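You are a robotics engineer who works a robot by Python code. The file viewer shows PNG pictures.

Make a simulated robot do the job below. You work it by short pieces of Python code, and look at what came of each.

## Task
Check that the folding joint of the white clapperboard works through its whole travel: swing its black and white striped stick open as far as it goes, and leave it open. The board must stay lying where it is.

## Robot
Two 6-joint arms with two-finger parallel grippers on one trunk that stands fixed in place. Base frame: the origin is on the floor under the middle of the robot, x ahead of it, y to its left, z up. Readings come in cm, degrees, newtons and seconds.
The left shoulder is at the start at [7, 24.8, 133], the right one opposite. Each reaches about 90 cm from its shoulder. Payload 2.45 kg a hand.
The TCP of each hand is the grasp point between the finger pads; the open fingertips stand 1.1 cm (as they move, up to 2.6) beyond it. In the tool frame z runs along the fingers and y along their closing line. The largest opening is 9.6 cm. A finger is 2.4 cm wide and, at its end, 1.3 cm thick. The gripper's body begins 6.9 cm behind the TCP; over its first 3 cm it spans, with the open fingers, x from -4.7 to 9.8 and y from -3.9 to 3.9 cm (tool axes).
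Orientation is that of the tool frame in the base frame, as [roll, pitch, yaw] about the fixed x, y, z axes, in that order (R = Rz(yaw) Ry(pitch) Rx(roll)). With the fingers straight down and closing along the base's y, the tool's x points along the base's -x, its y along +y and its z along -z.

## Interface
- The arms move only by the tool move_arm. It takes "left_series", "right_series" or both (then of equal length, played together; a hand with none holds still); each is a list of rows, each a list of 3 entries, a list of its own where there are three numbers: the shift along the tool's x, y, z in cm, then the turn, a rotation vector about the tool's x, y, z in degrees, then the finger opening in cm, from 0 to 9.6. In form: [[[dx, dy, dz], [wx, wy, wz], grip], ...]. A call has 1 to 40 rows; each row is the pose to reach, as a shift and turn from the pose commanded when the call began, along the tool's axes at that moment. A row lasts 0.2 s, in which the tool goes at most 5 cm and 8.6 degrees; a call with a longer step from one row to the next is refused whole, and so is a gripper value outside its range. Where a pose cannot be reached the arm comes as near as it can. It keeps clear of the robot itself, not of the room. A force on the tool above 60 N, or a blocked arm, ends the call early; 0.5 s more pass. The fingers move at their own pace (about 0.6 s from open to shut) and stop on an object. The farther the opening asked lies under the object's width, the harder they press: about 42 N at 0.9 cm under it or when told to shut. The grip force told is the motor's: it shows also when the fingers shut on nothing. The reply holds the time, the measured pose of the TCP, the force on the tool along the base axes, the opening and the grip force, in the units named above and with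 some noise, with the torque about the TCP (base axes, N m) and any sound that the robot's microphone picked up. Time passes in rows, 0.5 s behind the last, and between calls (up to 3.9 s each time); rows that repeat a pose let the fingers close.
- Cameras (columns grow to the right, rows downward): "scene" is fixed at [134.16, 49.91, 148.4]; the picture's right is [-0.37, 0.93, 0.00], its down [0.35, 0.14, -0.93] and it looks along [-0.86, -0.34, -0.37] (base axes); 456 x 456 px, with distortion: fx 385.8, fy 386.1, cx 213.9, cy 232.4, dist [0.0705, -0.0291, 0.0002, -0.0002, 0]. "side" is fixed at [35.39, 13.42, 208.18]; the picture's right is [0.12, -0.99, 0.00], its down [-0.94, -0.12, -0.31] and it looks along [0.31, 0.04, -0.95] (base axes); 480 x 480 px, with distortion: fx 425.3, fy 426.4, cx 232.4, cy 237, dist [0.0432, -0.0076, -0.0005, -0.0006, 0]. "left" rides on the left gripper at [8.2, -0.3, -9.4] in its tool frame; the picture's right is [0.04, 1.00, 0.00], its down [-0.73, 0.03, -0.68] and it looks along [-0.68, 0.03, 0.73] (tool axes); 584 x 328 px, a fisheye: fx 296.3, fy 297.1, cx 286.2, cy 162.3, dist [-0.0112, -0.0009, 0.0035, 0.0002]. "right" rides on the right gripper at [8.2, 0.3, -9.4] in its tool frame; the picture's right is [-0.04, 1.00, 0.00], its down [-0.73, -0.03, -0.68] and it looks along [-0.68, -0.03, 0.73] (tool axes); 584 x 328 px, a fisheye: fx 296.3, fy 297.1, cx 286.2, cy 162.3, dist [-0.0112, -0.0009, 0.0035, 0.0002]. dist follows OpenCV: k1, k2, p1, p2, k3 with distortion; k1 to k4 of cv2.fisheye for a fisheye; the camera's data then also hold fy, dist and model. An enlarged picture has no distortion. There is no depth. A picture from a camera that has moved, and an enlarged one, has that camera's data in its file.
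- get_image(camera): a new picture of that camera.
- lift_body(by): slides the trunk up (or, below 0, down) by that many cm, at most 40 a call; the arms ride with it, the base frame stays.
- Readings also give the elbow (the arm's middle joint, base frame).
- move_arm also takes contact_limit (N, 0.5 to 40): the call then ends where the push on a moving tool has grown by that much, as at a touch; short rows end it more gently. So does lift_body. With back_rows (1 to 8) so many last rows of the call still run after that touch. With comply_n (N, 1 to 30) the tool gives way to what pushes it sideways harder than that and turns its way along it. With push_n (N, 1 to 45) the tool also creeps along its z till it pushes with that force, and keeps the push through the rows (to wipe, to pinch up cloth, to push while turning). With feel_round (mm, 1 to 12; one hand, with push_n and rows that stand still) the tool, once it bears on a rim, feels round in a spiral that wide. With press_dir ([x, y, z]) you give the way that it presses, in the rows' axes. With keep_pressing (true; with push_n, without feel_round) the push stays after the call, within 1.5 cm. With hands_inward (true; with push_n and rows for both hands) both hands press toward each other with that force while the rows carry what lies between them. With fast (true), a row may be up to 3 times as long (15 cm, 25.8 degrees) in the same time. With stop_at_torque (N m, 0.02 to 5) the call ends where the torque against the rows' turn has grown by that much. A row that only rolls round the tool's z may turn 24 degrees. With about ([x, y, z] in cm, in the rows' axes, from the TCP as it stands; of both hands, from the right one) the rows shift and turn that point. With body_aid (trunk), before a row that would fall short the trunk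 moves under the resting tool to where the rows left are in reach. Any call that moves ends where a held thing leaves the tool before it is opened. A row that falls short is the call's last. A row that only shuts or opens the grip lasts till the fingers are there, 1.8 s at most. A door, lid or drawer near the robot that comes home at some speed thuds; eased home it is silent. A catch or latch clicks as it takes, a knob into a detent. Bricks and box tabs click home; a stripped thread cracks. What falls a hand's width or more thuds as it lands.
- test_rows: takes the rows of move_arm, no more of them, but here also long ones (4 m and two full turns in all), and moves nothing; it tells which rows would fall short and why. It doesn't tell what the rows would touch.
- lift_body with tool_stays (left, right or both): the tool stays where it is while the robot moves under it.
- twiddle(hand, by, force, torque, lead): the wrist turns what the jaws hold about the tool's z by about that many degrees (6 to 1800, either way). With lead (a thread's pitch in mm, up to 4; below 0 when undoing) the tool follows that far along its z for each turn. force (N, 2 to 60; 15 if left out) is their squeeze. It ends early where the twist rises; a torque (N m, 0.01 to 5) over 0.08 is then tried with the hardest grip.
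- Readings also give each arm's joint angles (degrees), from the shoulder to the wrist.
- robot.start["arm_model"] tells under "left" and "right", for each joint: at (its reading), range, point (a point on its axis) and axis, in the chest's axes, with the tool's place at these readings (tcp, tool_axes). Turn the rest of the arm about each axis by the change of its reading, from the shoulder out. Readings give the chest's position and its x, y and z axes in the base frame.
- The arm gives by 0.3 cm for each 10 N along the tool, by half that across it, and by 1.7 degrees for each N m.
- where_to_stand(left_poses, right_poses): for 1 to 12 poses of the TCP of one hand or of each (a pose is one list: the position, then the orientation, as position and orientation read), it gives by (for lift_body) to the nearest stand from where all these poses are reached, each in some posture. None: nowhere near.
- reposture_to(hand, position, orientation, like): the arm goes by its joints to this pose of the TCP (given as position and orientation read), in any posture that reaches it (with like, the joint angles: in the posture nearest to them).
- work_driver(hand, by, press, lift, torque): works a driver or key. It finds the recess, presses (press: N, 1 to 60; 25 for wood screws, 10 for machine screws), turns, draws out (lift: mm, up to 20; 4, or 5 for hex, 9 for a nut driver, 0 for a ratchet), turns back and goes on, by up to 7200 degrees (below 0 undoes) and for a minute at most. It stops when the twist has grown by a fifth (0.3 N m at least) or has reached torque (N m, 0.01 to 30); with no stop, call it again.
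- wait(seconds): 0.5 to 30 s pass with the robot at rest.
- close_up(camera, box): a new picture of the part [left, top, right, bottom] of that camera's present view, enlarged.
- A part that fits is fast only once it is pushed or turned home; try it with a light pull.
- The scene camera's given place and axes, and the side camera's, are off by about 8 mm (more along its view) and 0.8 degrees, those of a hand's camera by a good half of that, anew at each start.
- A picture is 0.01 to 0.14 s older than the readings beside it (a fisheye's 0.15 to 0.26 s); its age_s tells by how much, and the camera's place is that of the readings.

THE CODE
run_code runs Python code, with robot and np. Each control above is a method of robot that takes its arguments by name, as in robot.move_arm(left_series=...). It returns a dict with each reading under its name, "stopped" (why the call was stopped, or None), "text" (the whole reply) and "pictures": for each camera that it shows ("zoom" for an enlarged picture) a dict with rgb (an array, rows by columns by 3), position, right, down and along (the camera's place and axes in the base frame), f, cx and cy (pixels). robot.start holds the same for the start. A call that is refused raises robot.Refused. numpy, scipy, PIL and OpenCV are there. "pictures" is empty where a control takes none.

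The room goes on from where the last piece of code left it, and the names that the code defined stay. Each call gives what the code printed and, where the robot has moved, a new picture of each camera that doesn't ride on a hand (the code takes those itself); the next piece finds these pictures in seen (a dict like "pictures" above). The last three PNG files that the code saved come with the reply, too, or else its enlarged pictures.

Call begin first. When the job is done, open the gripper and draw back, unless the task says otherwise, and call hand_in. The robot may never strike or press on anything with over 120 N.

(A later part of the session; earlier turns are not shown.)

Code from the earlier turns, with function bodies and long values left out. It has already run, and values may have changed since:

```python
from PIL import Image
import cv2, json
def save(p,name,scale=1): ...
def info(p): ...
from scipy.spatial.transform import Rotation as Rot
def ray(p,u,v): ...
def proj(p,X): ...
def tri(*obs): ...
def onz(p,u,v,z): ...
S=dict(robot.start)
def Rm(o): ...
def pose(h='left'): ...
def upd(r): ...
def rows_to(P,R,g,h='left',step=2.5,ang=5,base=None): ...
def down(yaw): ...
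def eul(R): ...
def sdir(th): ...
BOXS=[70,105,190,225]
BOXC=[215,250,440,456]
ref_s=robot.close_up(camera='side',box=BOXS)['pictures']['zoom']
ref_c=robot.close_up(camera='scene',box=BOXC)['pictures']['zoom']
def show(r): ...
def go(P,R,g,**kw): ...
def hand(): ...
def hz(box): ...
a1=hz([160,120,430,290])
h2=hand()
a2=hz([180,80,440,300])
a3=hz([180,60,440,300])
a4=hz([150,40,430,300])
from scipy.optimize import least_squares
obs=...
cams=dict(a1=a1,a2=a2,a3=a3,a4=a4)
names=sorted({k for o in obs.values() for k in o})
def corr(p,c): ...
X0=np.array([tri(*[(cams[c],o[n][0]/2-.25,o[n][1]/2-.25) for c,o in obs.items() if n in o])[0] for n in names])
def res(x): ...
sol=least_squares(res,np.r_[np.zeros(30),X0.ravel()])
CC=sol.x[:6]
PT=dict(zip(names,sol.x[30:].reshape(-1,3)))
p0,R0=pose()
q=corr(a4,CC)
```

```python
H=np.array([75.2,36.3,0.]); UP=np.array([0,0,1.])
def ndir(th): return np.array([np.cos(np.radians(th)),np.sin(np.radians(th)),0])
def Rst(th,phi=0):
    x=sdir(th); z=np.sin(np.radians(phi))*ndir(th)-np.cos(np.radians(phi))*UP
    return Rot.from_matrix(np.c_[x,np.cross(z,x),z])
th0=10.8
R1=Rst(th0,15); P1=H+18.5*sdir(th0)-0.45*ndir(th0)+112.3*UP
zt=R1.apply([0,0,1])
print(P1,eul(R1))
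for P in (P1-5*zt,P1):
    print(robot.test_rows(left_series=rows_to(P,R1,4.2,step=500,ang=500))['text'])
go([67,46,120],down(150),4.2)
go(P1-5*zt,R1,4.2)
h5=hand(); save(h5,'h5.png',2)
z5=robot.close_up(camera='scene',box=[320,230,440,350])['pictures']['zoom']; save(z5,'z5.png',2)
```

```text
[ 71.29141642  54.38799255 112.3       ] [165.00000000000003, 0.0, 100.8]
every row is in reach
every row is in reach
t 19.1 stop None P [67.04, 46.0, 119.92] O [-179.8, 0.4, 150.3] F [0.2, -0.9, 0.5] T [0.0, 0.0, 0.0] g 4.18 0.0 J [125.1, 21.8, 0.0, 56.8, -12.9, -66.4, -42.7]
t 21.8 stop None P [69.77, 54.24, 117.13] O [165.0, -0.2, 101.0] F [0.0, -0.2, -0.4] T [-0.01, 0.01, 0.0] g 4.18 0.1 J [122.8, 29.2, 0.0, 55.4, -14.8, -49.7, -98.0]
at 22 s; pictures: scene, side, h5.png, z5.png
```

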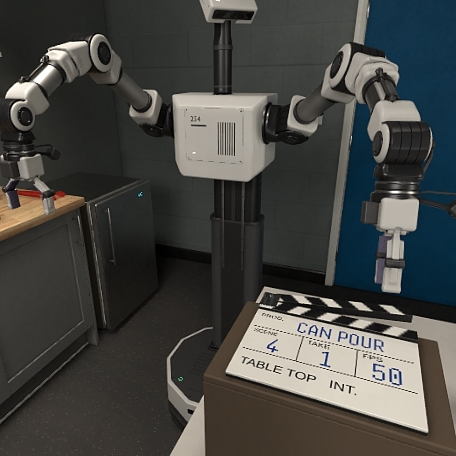

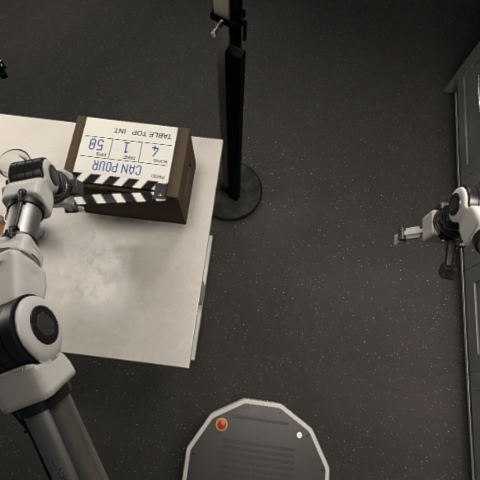

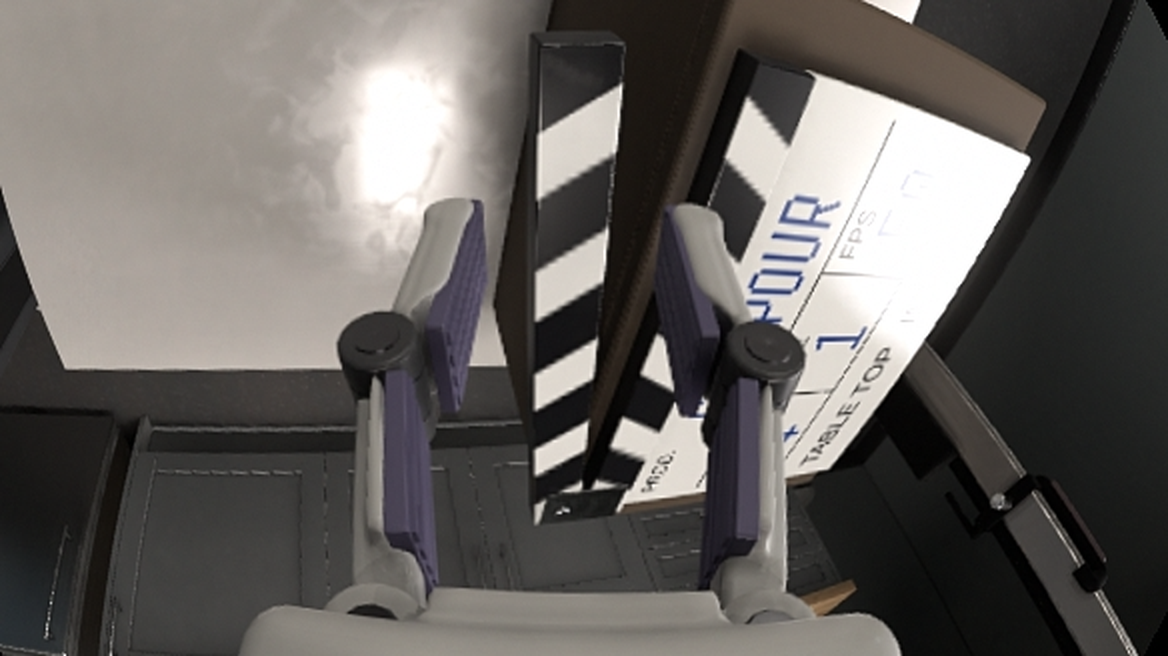

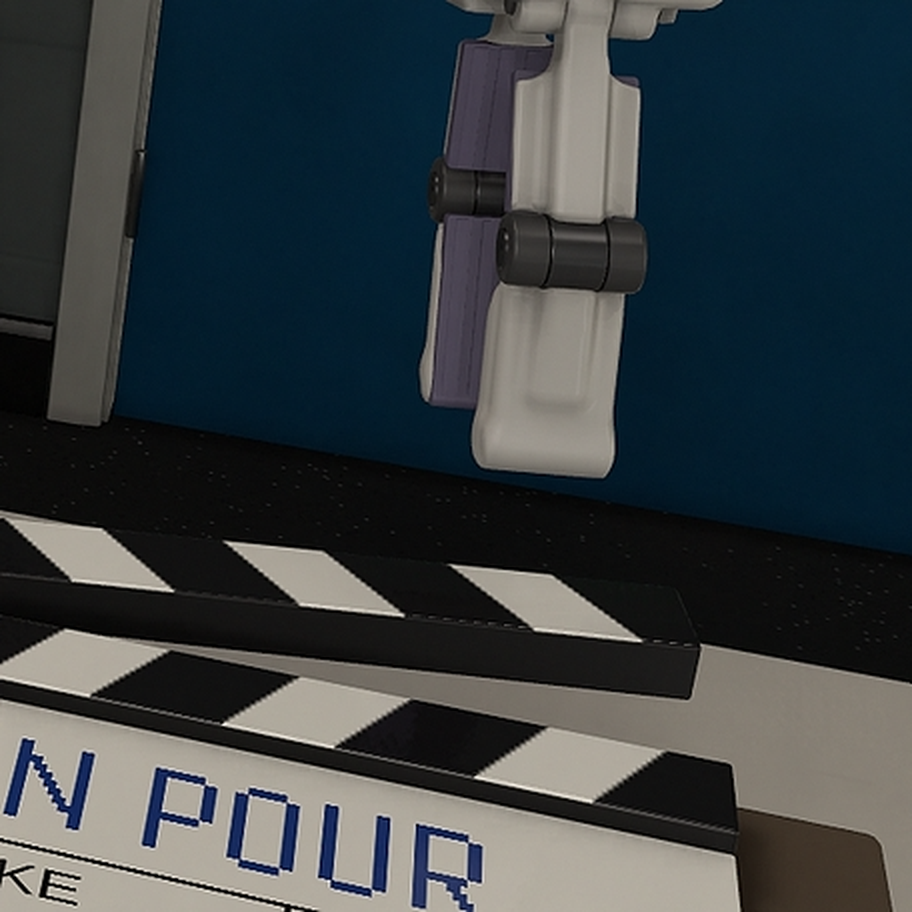

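```python
GX0,GY0,RES=72.,30.,0.05   # ortho grid: rows=x, cols=y
def ortho(p,z=110.9,x0=GX0,y0=GY0,nx=520,ny=700,res=RES):
    xs,ys=np.meshgrid(x0+res*np.arange(nx),y0+res*np.arange(ny),indexing='ij')
    X=np.stack([xs,ys,np.full_like(xs,z)],-1)-np.array(p['position'])
    c=X@np.c_[p['right'],p['down'],p['along']]
    u=p['f']*c[...,0]/c[...,2]+p['cx']; v=p['f']*c[...,1]/c[...,2]+p['cy']
    return cv2.remap(np.asarray(p['rgb']).astype(np.uint8),u.astype(np.float32),v.astype(np.float32),cv2.INTER_CUBIC)
def gray(im): return cv2.GaussianBlur(cv2.cvtColor(im,cv2.COLOR_RGB2GRAY).astype(np.float32),(0,0),1.5)
REF={'scene':gray(ortho(ref_c)),'side':gray(ortho(ref_s))}
def track1(p,cam):
    g=gray(ortho(p)); r=REF[cam]; A=[];B=[]
    for x in (81.5,84,86.5,89,91.5):
        for y in (39,42,45,48,51,54,56.5):
            i=int((x-GX0)/RES); j=int((y-GY0)/RES); w=36; s=50
            t=r[i-w:i+w,j-w:j+w]
            if t.std()<6: continue
            i0,j0=max(i-w-s,0),max(j-w-s,0)
            m=cv2.matchTemplate(g[i0:i+w+s,j0:j+w+s],t,cv2.TM_CCOEFF_NORMED)
            a,b=np.unravel_index(m.argmax(),m.shape)
            if m[a,b]>0.8 and 0<a<m.shape[0]-1 and 0<b<m.shape[1]-1:
                da=(m[a-1,b]-m[a+1,b])/(2*(m[a-1,b]-2*m[a,b]+m[a+1,b])); db=(m[a,b-1]-m[a,b+1])/(2*(m[a,b-1]-2*m[a,b]+m[a,b+1]))
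                A.append([x,y]);B.append([x+(i0+a+da-(i-w))*RES,y+(j0+b+db-(j-w))*RES])
    if len(A)<4: return None
    A=np.array(A,np.float32);B=np.array(B,np.float32)
    M,inl=cv2.estimateAffinePartial2D(A,B,ransacReprojThreshold=0.12)
    ang=np.degrees(np.arctan2(M[1,0],M[0,0]))
    f=lambda q:(M@np.r_[q,1]-q).round(2)
    return dict(rot=round(float(ang),2),hinge=f(np.array([74.7,36.8])),centre=f(np.array([85.5,47.5])),n=int(inl.sum()),sc=round(float(np.hypot(M[0,0],M[1,0])),4))
def track():
    global cur_c,cur_s
    cur_c=robot.close_up(camera='scene',box=BOXC)['pictures']['zoom']
    cur_s=robot.close_up(camera='side',box=BOXS)['pictures']['zoom']
    a,b=track1(cur_c,'scene'),track1(cur_s,'side')
    print('  board scene',a,'\n  board side ',b); return a,b
track()
go(P1-2.2*zt,R1,4.2,contact_limit=4,step=1)
h6=hand(); save(h6,'h6.png',2)
z5=robot.close_up(camera='scene',box=[320,250,440,370])['pictures']['zoom']; save(z5,'z5.png',2)
```

```text
board scene {'rot': -0.0, 'hinge': array([-0.,  0.]), 'centre': array([-0.,  0.]), 'n': 33, 'sc': 1.0} 
  board side  {'rot': -0.0, 'hinge': array([-0., -0.]), 'centre': array([-0., -0.]), 'n': 32, 'sc': 1.0}
t 23.9 stop None P [71.09, 54.26, 114.39] O [165.2, -0.2, 100.5] F [-0.3, 0.1, -0.4] T [0.01, -0.01, -0.02] g 4.18 0.0 J [118.1, 28.4, 0.0, 51.7, -11.7, -49.3, -100.2]
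at 24 s; pictures: scene, side, h6.png, z5.png
```

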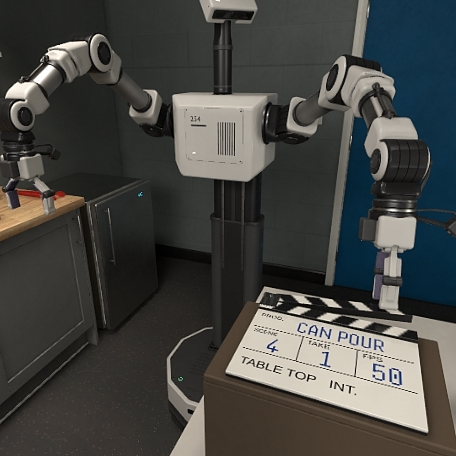

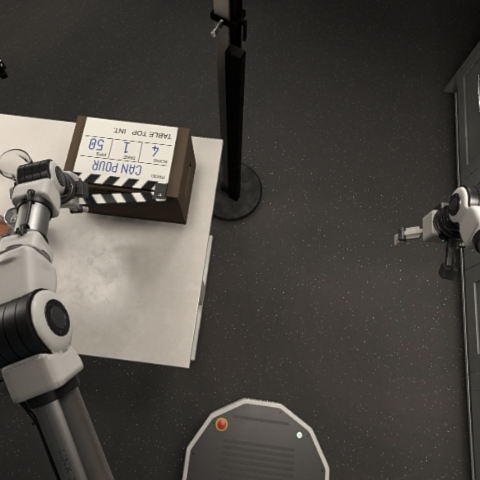

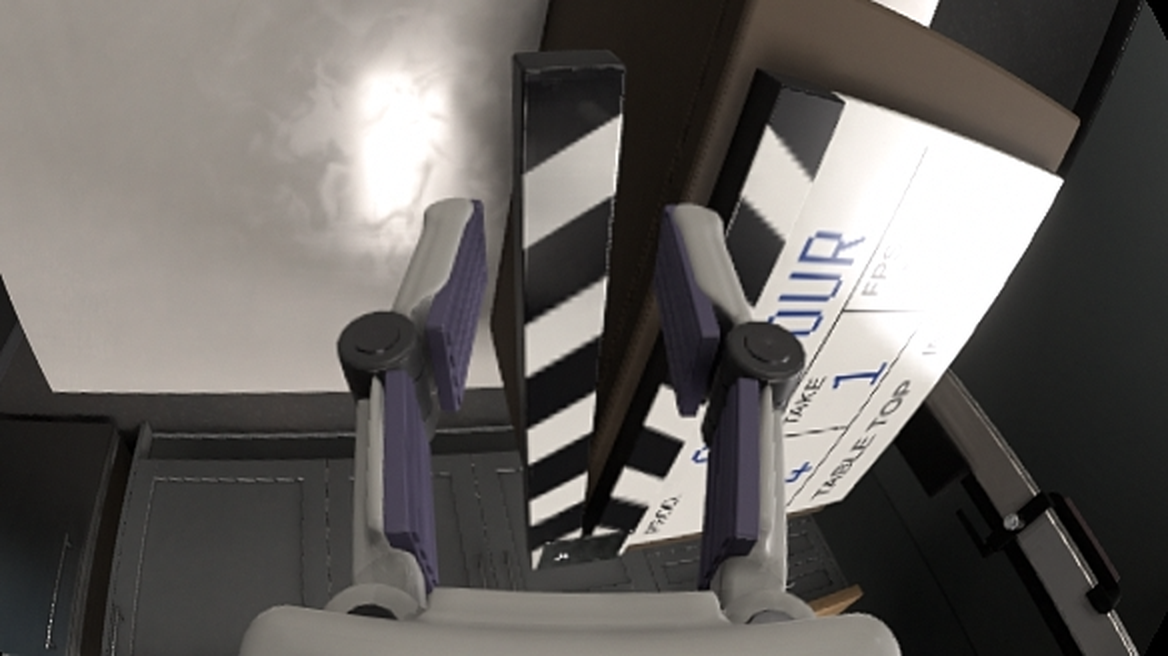

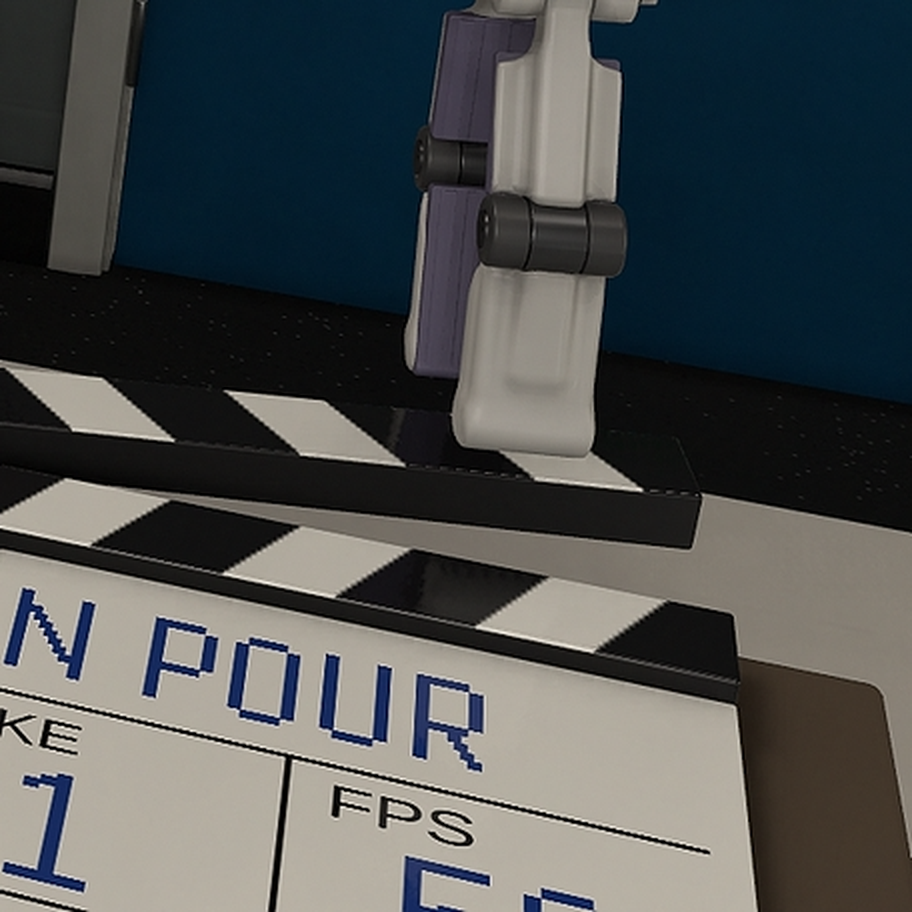

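```python
CMD=list(pose())
def path(poses,g,**kw):
    p0,R0=CMD
    rows=[[list(map(float,R0.inv().apply(np.array(P)-p0))),list(map(float,(R0.inv()*R).as_rotvec(degrees=True))),g] for P,R in poses]
    r=upd(robot.move_arm(left_series=rows,**kw)); show(r)
    if r['stopped']: CMD[:]=pose()
    else: CMD[:]=[np.array(poses[-1][0],float),poses[-1][1]]
    return r
def line(P,R,g,step=1.0,ang=3,**kw):
    p0,R0=CMD; P=np.array(P,float); w=(R0.inv()*R).as_rotvec(degrees=True)
    n=int(max(1,np.ceil(np.linalg.norm(P-p0)/step),np.ceil(np.linalg.norm(w)/ang)))
    return path([(p0+(P-p0)*i/n,R0*Rot.from_rotvec(w*i/n,degrees=True)) for i in range(1,n+1)],g,**kw)
def pushpose(th): return H+18.5*sdir(th)-0.45*ndir(th)+112.15*UP,Rst(th,15)
line(*pushpose(th0),4.2,step=0.5,contact_limit=3)
r=upd(robot.wait(seconds=1.5)); show(r)
track()
path([pushpose(t) for t in np.linspace(th0,18,9)[1:]],4.2,contact_limit=4)
r=upd(robot.wait(seconds=1.5)); show(r)
track()
h6=hand(); save(h6,'h6.png',2); save(cur_c,'c.png',2); save(cur_s,'s.png',2)
```

```text
t 25.9 stop None P [71.3, 54.24, 112.39] O [164.7, 0.3, 100.5] F [-1.0, 0.1, -0.3] T [0.01, 0.01, -0.01] g 4.18 0.0 J [115.4, 28.5, 0.0, 50.8, -9.5, -47.2, -101.6]
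t 27.4 stop None P [71.12, 54.2, 112.42] O [164.7, 0.4, 100.8] F [0.6, 0.2, 0.0] T [-0.01, -0.01, 0.05] g 4.18 0.0 J [115.5, 28.5, 0.0, 50.9, -9.7, -47.2, -101.0]
  board scene {'rot': -0.0, 'hinge': array([-0.,  0.]), 'centre': array([-0.,  0.]), 'n': 33, 'sc': 1.0} 
  board side  {'rot': -0.0, 'hinge': array([-0., -0.]), 'centre': array([-0., -0.]), 'n': 32, 'sc': 1.0}
t 29.3 stop None P [68.88, 53.62, 112.38] O [165.0, 0.3, 107.6] F [-0.3, 0.0, -0.6] T [0.01, 0.0, 0.0] g 4.18 0.2 J [120.6, 29.4, 0.0, 61.2, -17.4, -42.0, -88.6]
t 30.8 stop None P [68.9, 53.63, 112.35] O [165.0, 0.3, 107.6] F [-0.5, -0.2, 0.4] T [0.03, 0.01, 0.02] g 4.18 0.0 J [120.6, 29.4, 0.0, 61.1, -17.3, -42.1, -88.7]
  board scene {'rot': 0.65, 'hinge': array([0.4 , 0.07]), 'centre': array([0.28, 0.18]), 'n': 33, 'sc': 0.9997} 
  board side  {'rot': 0.65, 'hinge': array([0.38, 0.05]), 'centre': array([0.26, 0.17]), 'n': 32, 'sc': 1.0002}
at 31 s; pictures: scene, side, h6.png, c.png, s.png
```

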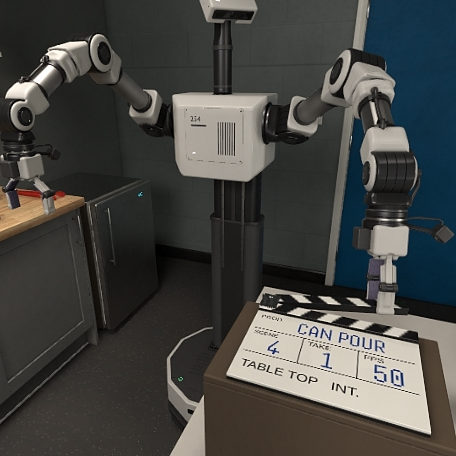

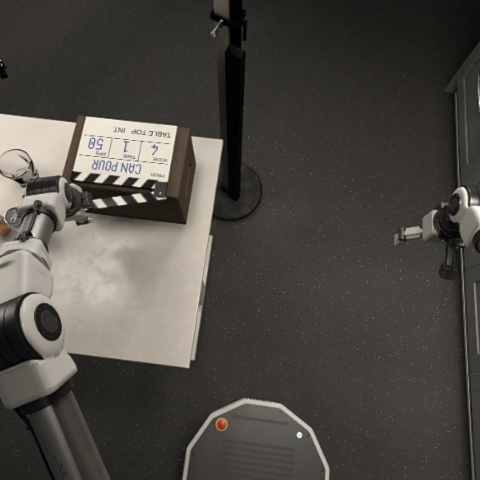

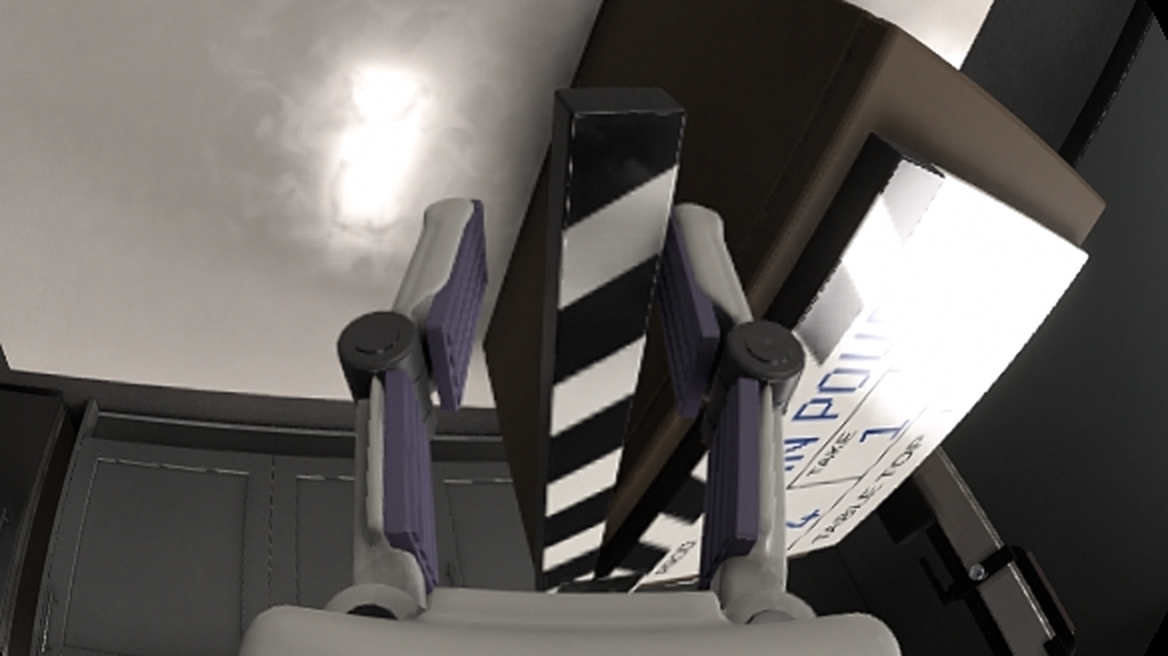

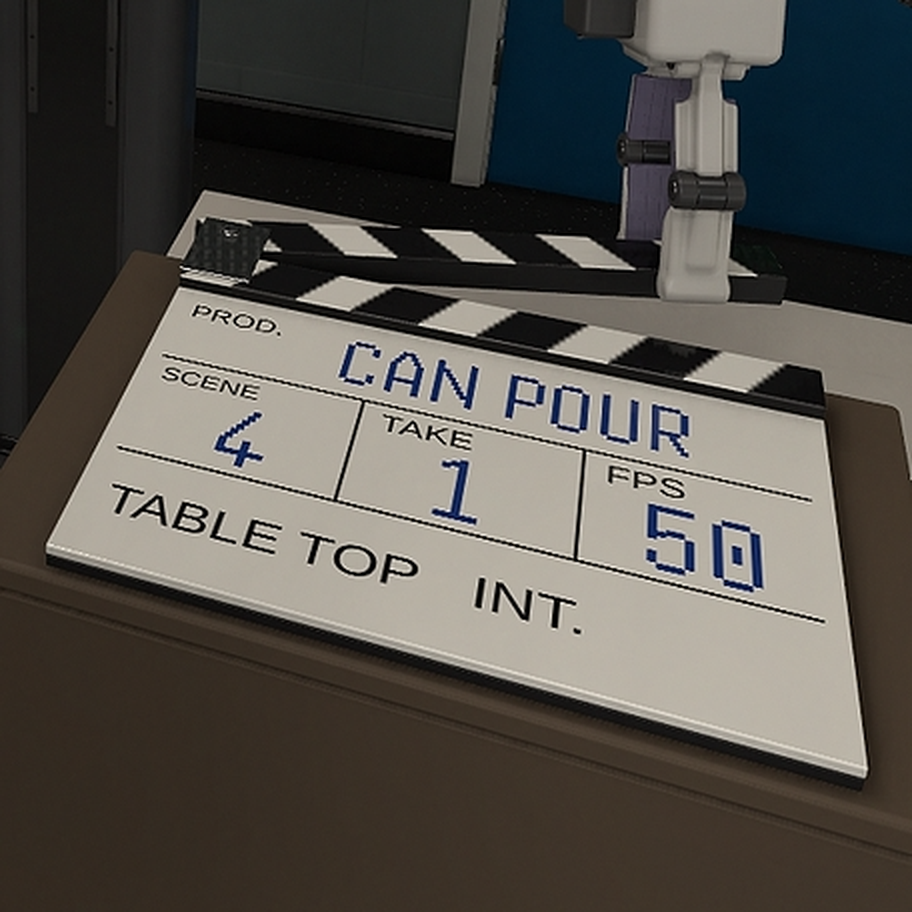

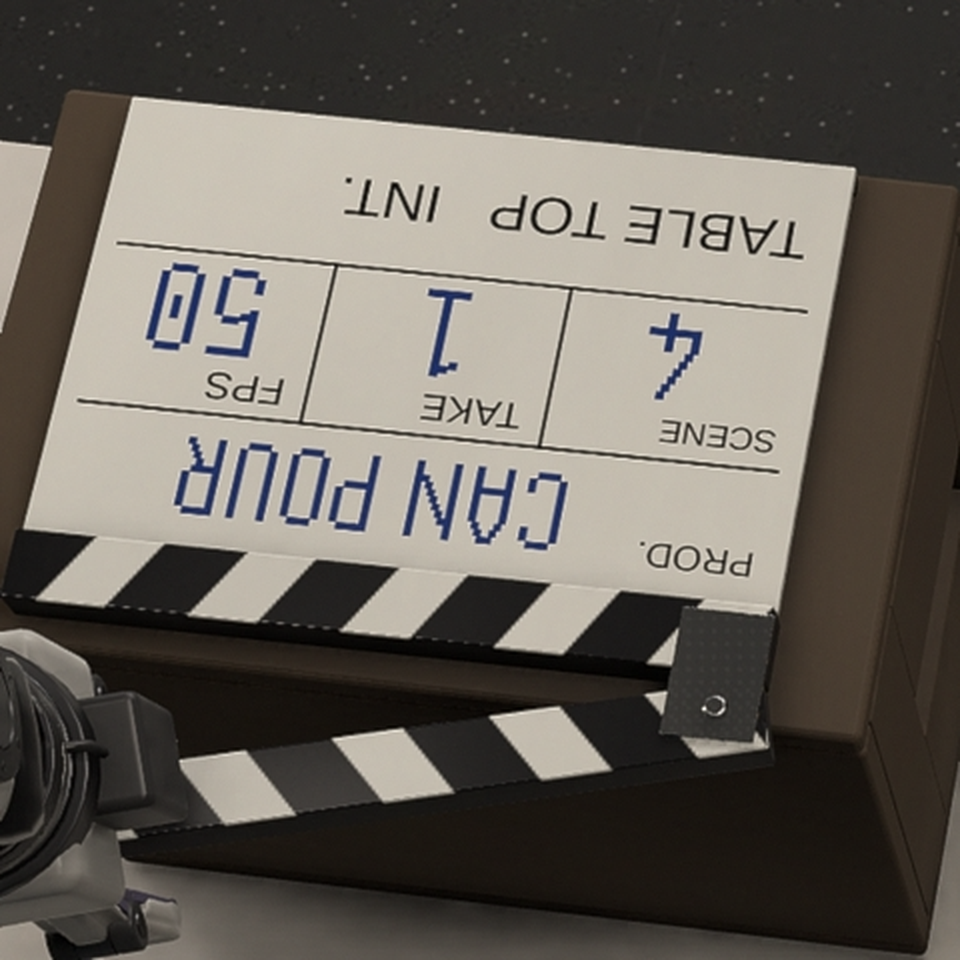

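```python
print(S['chest position'],S['trunk travel left (down, up)'])
Hc=H+np.array([0.39,0.06,0])
def Rg(th,psi=0): return Rst(th,0)*Rot.from_euler('y',psi,degrees=True)
print(Rg(16,20).apply([0,0,1]))
for th in (16,20,24):
  for d in (12,15,18):
    out=[]
    for psi in (0,15,30):
        P=Hc+d*sdir(th)+112.3*UP
        t=robot.test_rows(left_series=rows_to(P,Rg(th,psi),4.2,step=500,ang=500))['text']
        out.append('ok' if 'every' in t else t[t.find('short by'):][:34])
    print(th,d,out)
Image.fromarray(np.hstack([ortho(ref_s,111.75,60,30,500,640),ortho(cur_s,111.75,60,30,500,640)])).save('o.png')
```

```text
[0.59, 0.07, 132.97] [-81.4, 2.6]
[-0.09427353  0.32877086 -0.93969262]
16 12 ['ok', 'ok', 'ok']
16 15 ['ok', 'ok', 'ok']
16 18 ['ok', 'ok', 'ok']
20 12 ['ok', 'ok', 'ok']
20 15 ['ok', 'ok', 'ok']
20 18 ['ok', 'ok', 'ok']
24 12 ['ok', 'ok', 'ok']
24 15 ['ok', 'ok', 'ok']
24 18 ['ok', 'ok', 'ok']
at 31 s; pictures: scene, side, o.png
```

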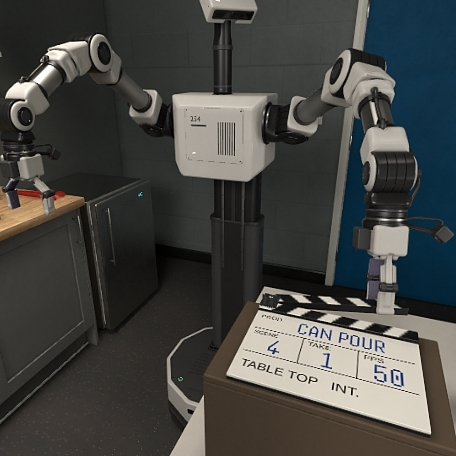

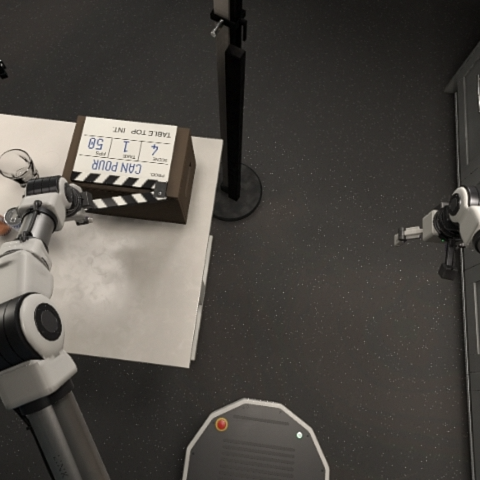

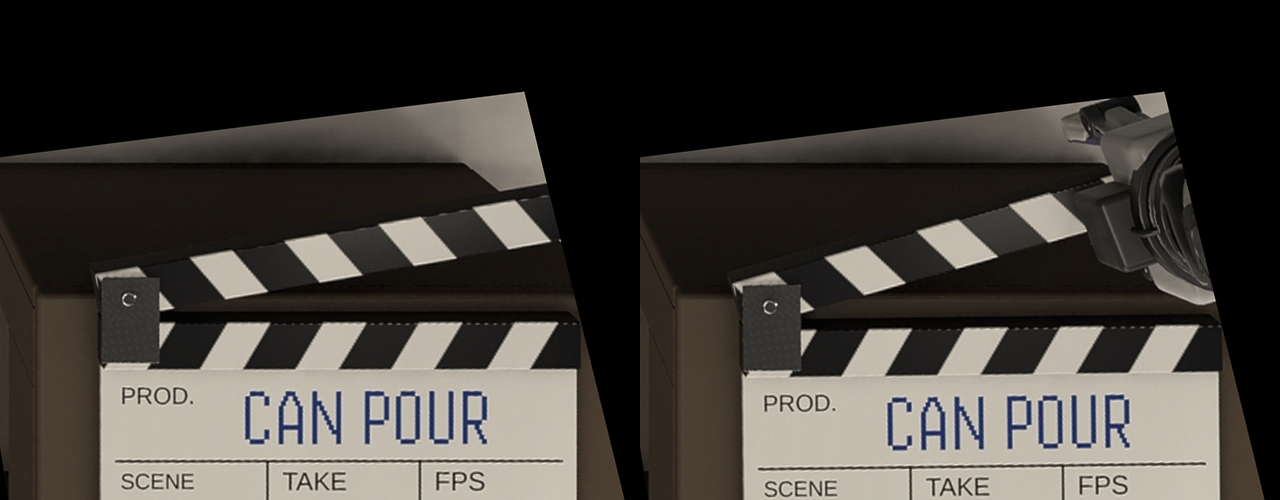

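```python
th1=17.0
P,R=CMD
line(P+0.7*ndir(th1),R,4.2,step=0.35)
P,R=CMD
line(P-3.2*R.apply([0,0,1]),R,4.2,step=0.8)
line(Hc+15*sdir(th1)+115.3*UP,Rg(th1),4.2,step=0.8,ang=2.5)
track()
h7=hand(); a7=hz([190,20,390,320]); save(a7,'a7.png',2); print(S['left_position'],S['left_orientation'],CMD[0],eul(CMD[1]))
```

```text
t 32.0 stop None P [69.44, 53.84, 112.29] O [165.0, 0.3, 107.7] F [-0.1, -0.6, 0.0] T [-0.01, 0.02, -0.02] g 4.18 0.0 J [119.2, 29.0, 0.0, 58.3, -15.7, -43.6, -89.8]
t 33.4 stop None P [68.7, 53.72, 115.21] O [165.1, 0.4, 108.1] F [0.0, 0.8, 0.0] T [0.01, 0.02, -0.02] g 4.18 0.1 J [123.9, 29.5, 0.0, 61.5, -18.8, -44.8, -87.3]
t 35.4 stop None P [71.33, 50.82, 115.57] O [180.0, 0.4, 106.9] F [0.0, 0.1, 0.6] T [0.01, 0.0, -0.02] g 4.18 0.1 J [102.9, 22.4, 0.0, 19.5, -4.5, -82.1, -94.5]
  board scene {'rot': 0.65, 'hinge': array([0.4 , 0.07]), 'centre': array([0.28, 0.18]), 'n': 33, 'sc': 0.9997} 
  board side  {'rot': 0.65, 'hinge': array([0.38, 0.05]), 'centre': array([0.26, 0.17]), 'n': 30, 'sc': 1.0}
[71.3, 50.81, 115.47] [180.0, 0.4, 106.9] [ 71.20442443  50.70457134 115.3       ] [180.0, 0.0, 107.00000000000001]
at 36 s; pictures: scene, side, a7.png
```

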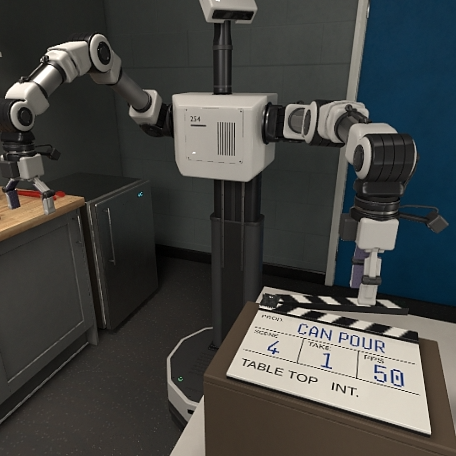

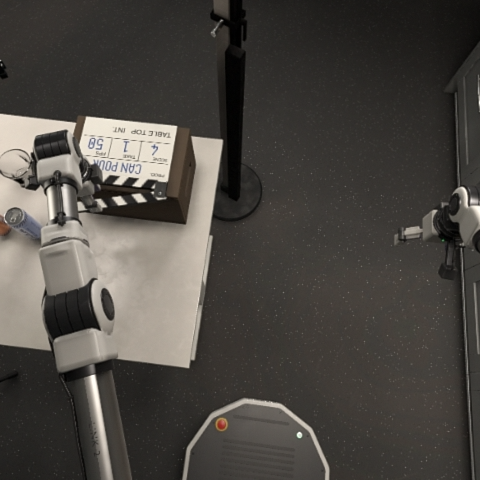

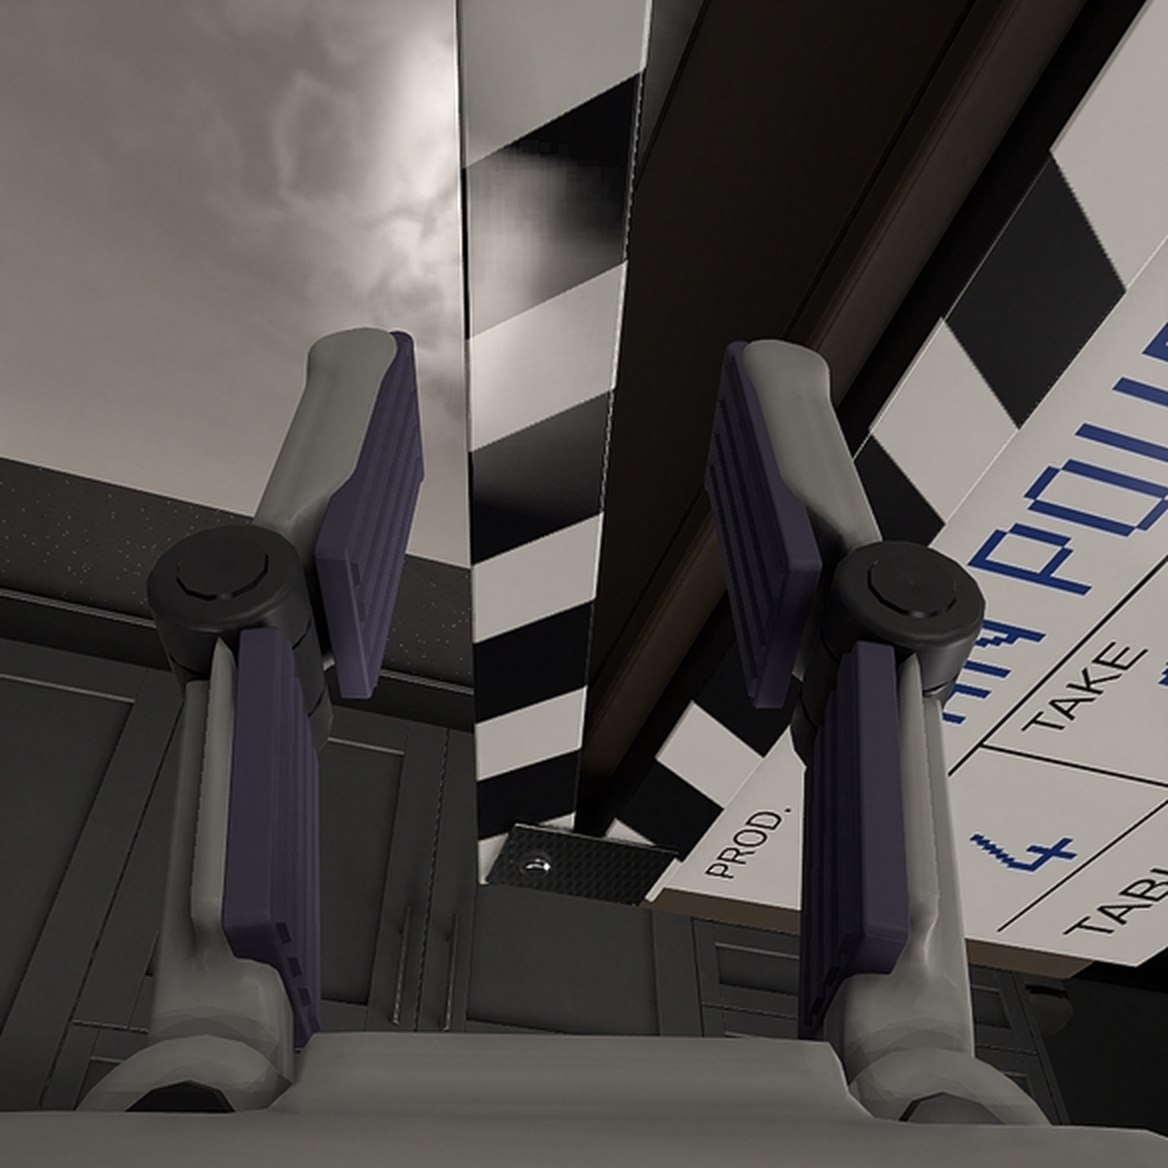

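```python
p7,R7=pose()
pairs=[((408,335),(731,343),2.09),((424,474),(705,482),2.09),((371,697),(757,707),2.09),((222,570),(911,583),None),((227,925),(906,941),None)]
def res2(x):
    out=list(res(x[:len(sol.x)])); q=corr(a7,x[:6]); Y=x[len(sol.x):].reshape(-1,3)
    for (l,r_,y),t in zip(pairs,Y):
        for uv,s in ((l,-1),(r_,1)):
            out+=list((proj(q,p7+R7.apply(t*[1,s,1]))-(np.array(uv)/2-.25))/1.2)
        out.append((t[1]-(y if y else 3))/(0.05 if y else 1.0))
    return np.array(out)
sol2=least_squares(res2,np.r_[sol.x,np.array([[1,2.1,2],[-1,2.1,2],[-1,2.1,-1],[1,3,-1.5],[1,3,-4]]).ravel()])
CC=sol2.x[:6]; print(CC.round(2),np.sqrt(np.mean(sol2.fun**2))); print(sol2.x[len(sol.x):].reshape(-1,3).round(2))
PT=dict(zip(names,sol2.x[30:len(sol.x)].reshape(-1,3)))
for n in ('h','w1on','w3on','w1in','w3if'): print(n,PT[n].round(2))
q=corr(a7,CC); zt_=PT['w3on'][2]
O=[onz(q,u/2-.25,v/2-.25,zt_) for u,v in [(464,169),(470,339),(472,451),(473,565),(475,643),(476,722),(478,781)]]
I=[onz(q,u/2-.25,v/2-.25,zt_) for u,v in [(644,69),(627,260),(615,388),(602,511),(594,600),(587,687),(581,750)]]
for L in (O,I):
    T=R7.inv().apply(np.array(L)-p7); k=np.polyfit(T[:,0],T[:,1],1); print('y at TCP',k[1].round(2),'ang',np.degrees(k[0]).round(2), T[:,2].round(2))
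    L=np.array(L); k=np.polyfit(L[:,1],L[:,0],1); print(' theta',-np.degrees(np.arctan(k[0])))
hh=onz(q,537/2,866/2,PT['h'][2]); print('hinge',hh,R7.inv().apply(hh-p7))
```

```text
[-0.12  0.12  0.09  0.04 -0.07 -0.12] 0.556417453279679
[[ 1.21  2.09  1.92]
 [-1.26  2.08  2.12]
 [-0.52  2.08 -2.66]
 [ 0.95  3.48 -2.23]
 [ 0.93  2.5  -5.96]]
h [ 75.24  36.25 111.94]
w1on [ 73.3   39.35 111.65]
w3on [ 71.54  48.7  111.68]
w1in [ 75.32  41.07 111.64]
w3if [ 73.13  52.56 111.68]
y at TCP -1.49 ang 0.59 [3.77 3.79 3.8  3.82 3.84 3.86 3.87]
 theta 16.305919440368875
y at TCP 0.78 ang 0.42 [3.76 3.78 3.8  3.81 3.83 3.85 3.86]
 theta 16.475459628254214
hinge [ 75.5   36.41 111.94] [-14.97405546  -0.16749453   3.63462635]
at 36 s; pictures: none, as the robot has not moved
```

```python
th1=16.4
G=p7+R7.apply([0,-0.355,0]); G[2]=112.2
off=p7-CMD[0]; print(G,off)
line(np.r_[(G-off)[:2],115.0],Rg(th1),4.2,step=0.3)
line(G-off,Rg(th1),4.2,step=0.5,contact_limit=3)
r=upd(robot.wait(seconds=1.5)); show(r)
e=G-pose()[0]; print('err',e)
a8=hz([190,20,390,320]); save(a8,'a8.png',2); track()
```

```text
[ 70.96033118  50.70680072 112.2       ] [0.09557557 0.10542866 0.17      ]
t 36.9 stop None P [70.98, 50.66, 115.21] O [-179.9, 0.3, 106.3] F [-0.3, -0.2, 0.4] T [0.01, -0.02, -0.01] g 4.18 0.0 J [105.3, 22.7, 0.0, 25.1, -5.6, -78.9, -94.6]
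t 39.3 stop None P [70.61, 50.63, 112.37] O [-180.0, 0.3, 106.2] F [0.2, -0.4, 0.3] T [0.0, 0.01, -0.02] g 4.18 0.0 J [104.8, 22.8, 0.0, 29.6, -5.5, -74.0, -94.4]
t 40.8 stop None P [70.63, 50.64, 112.34] O [-179.9, 0.3, 106.2] F [0.2, -0.3, 0.2] T [0.0, 0.02, 0.02] g 4.18 0.0 J [104.7, 22.8, 0.0, 29.5, -5.5, -74.0, -94.4]
err [ 0.33033118  0.06680072 -0.14      ]
  board scene {'rot': 0.65, 'hinge': array([0.4 , 0.07]), 'centre': array([0.28, 0.18]), 'n': 33, 'sc': 0.9997} 
  board side  {'rot': 0.64, 'hinge': array([0.38, 0.05]), 'centre': array([0.26, 0.17]), 'n': 31, 'sc': 0.9999}
at 41 s; pictures: scene, side, a8.png
```

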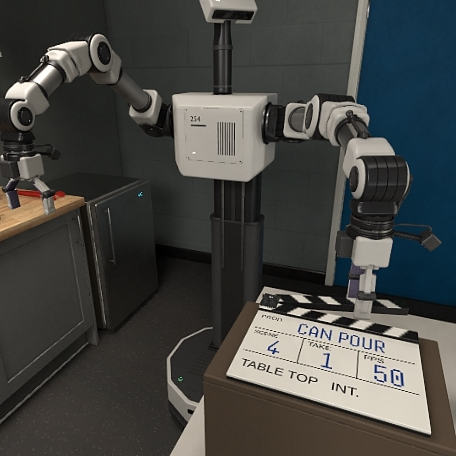

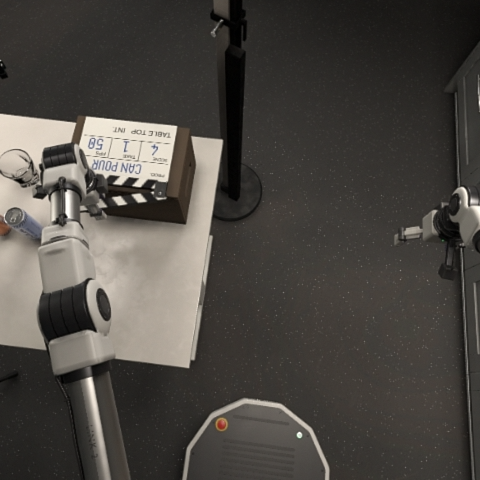

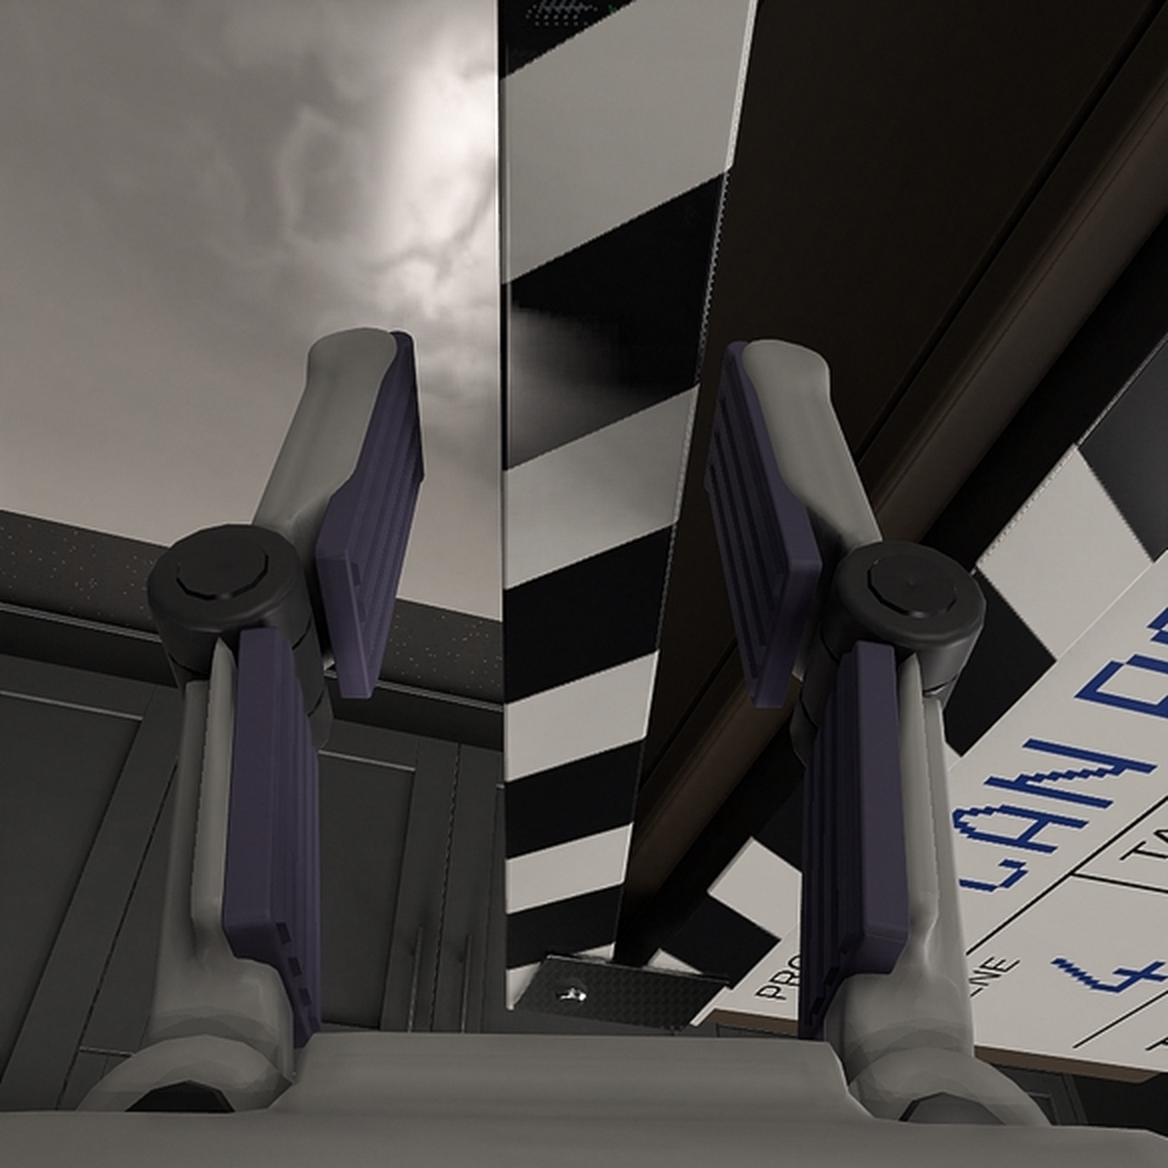

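```python
def hold(g,n=3): return path([tuple(CMD)]*n,g)
for g in (3.6,3.0,2.6,2.05): hold(g,2)
r=upd(robot.wait(seconds=1.5)); show(r)
a8=hz([190,20,390,320]); save(a8,'a8.png',2); track(); save(cur_c,'c.png',2)
```

```text
t 41.5 stop None P [70.61, 50.52, 112.12] O [179.8, 0.3, 106.2] F [0.9, -0.1, -0.1] T [-0.03, 0.02, -0.01] g 3.57 0.1 J [105.5, 22.9, 0.0, 31.0, -5.8, -72.7, -94.3]
t 42.3 stop None P [70.7, 50.54, 112.21] O [179.8, 0.4, 106.2] F [0.1, 0.1, 0.5] T [-0.03, -0.01, 0.03] g 2.95 0.1 J [105.3, 22.9, 0.0, 30.7, -5.7, -73.1, -94.3]
t 42.9 stop None P [70.68, 50.59, 112.26] O [179.9, 0.4, 106.2] F [-0.5, 0.0, -0.7] T [0.0, -0.03, 0.02] g 2.55 0.1 J [105.2, 22.9, 0.0, 30.3, -5.6, -73.4, -94.4]
t 43.7 stop None P [70.69, 50.56, 112.24] O [179.9, 0.5, 106.1] F [0.0, 0.0, 1.1] T [-0.01, 0.02, 0.0] g 2.38 10.2 J [104.9, 22.9, 0.0, 29.8, -5.4, -73.8, -94.5]
t 45.2 stop None P [70.69, 50.55, 112.24] O [179.9, 0.5, 106.1] F [-0.2, 0.2, 0.9] T [0.0, -0.04, 0.03] g 2.38 9.8 J [104.9, 22.9, 0.0, 29.8, -5.4, -73.8, -94.5]
  board scene {'rot': 0.26, 'hinge': array([ 0.14, -0.05]), 'centre': array([ 0.09, -0.01]), 'n': 33, 'sc': 0.9999} 
  board side  {'rot': 0.25, 'hinge': array([ 0.14, -0.05]), 'centre': array([ 0.09, -0.01]), 'n': 31, 'sc': 0.9999}
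at 45 s; pictures: scene, side, a8.png, c.png
```

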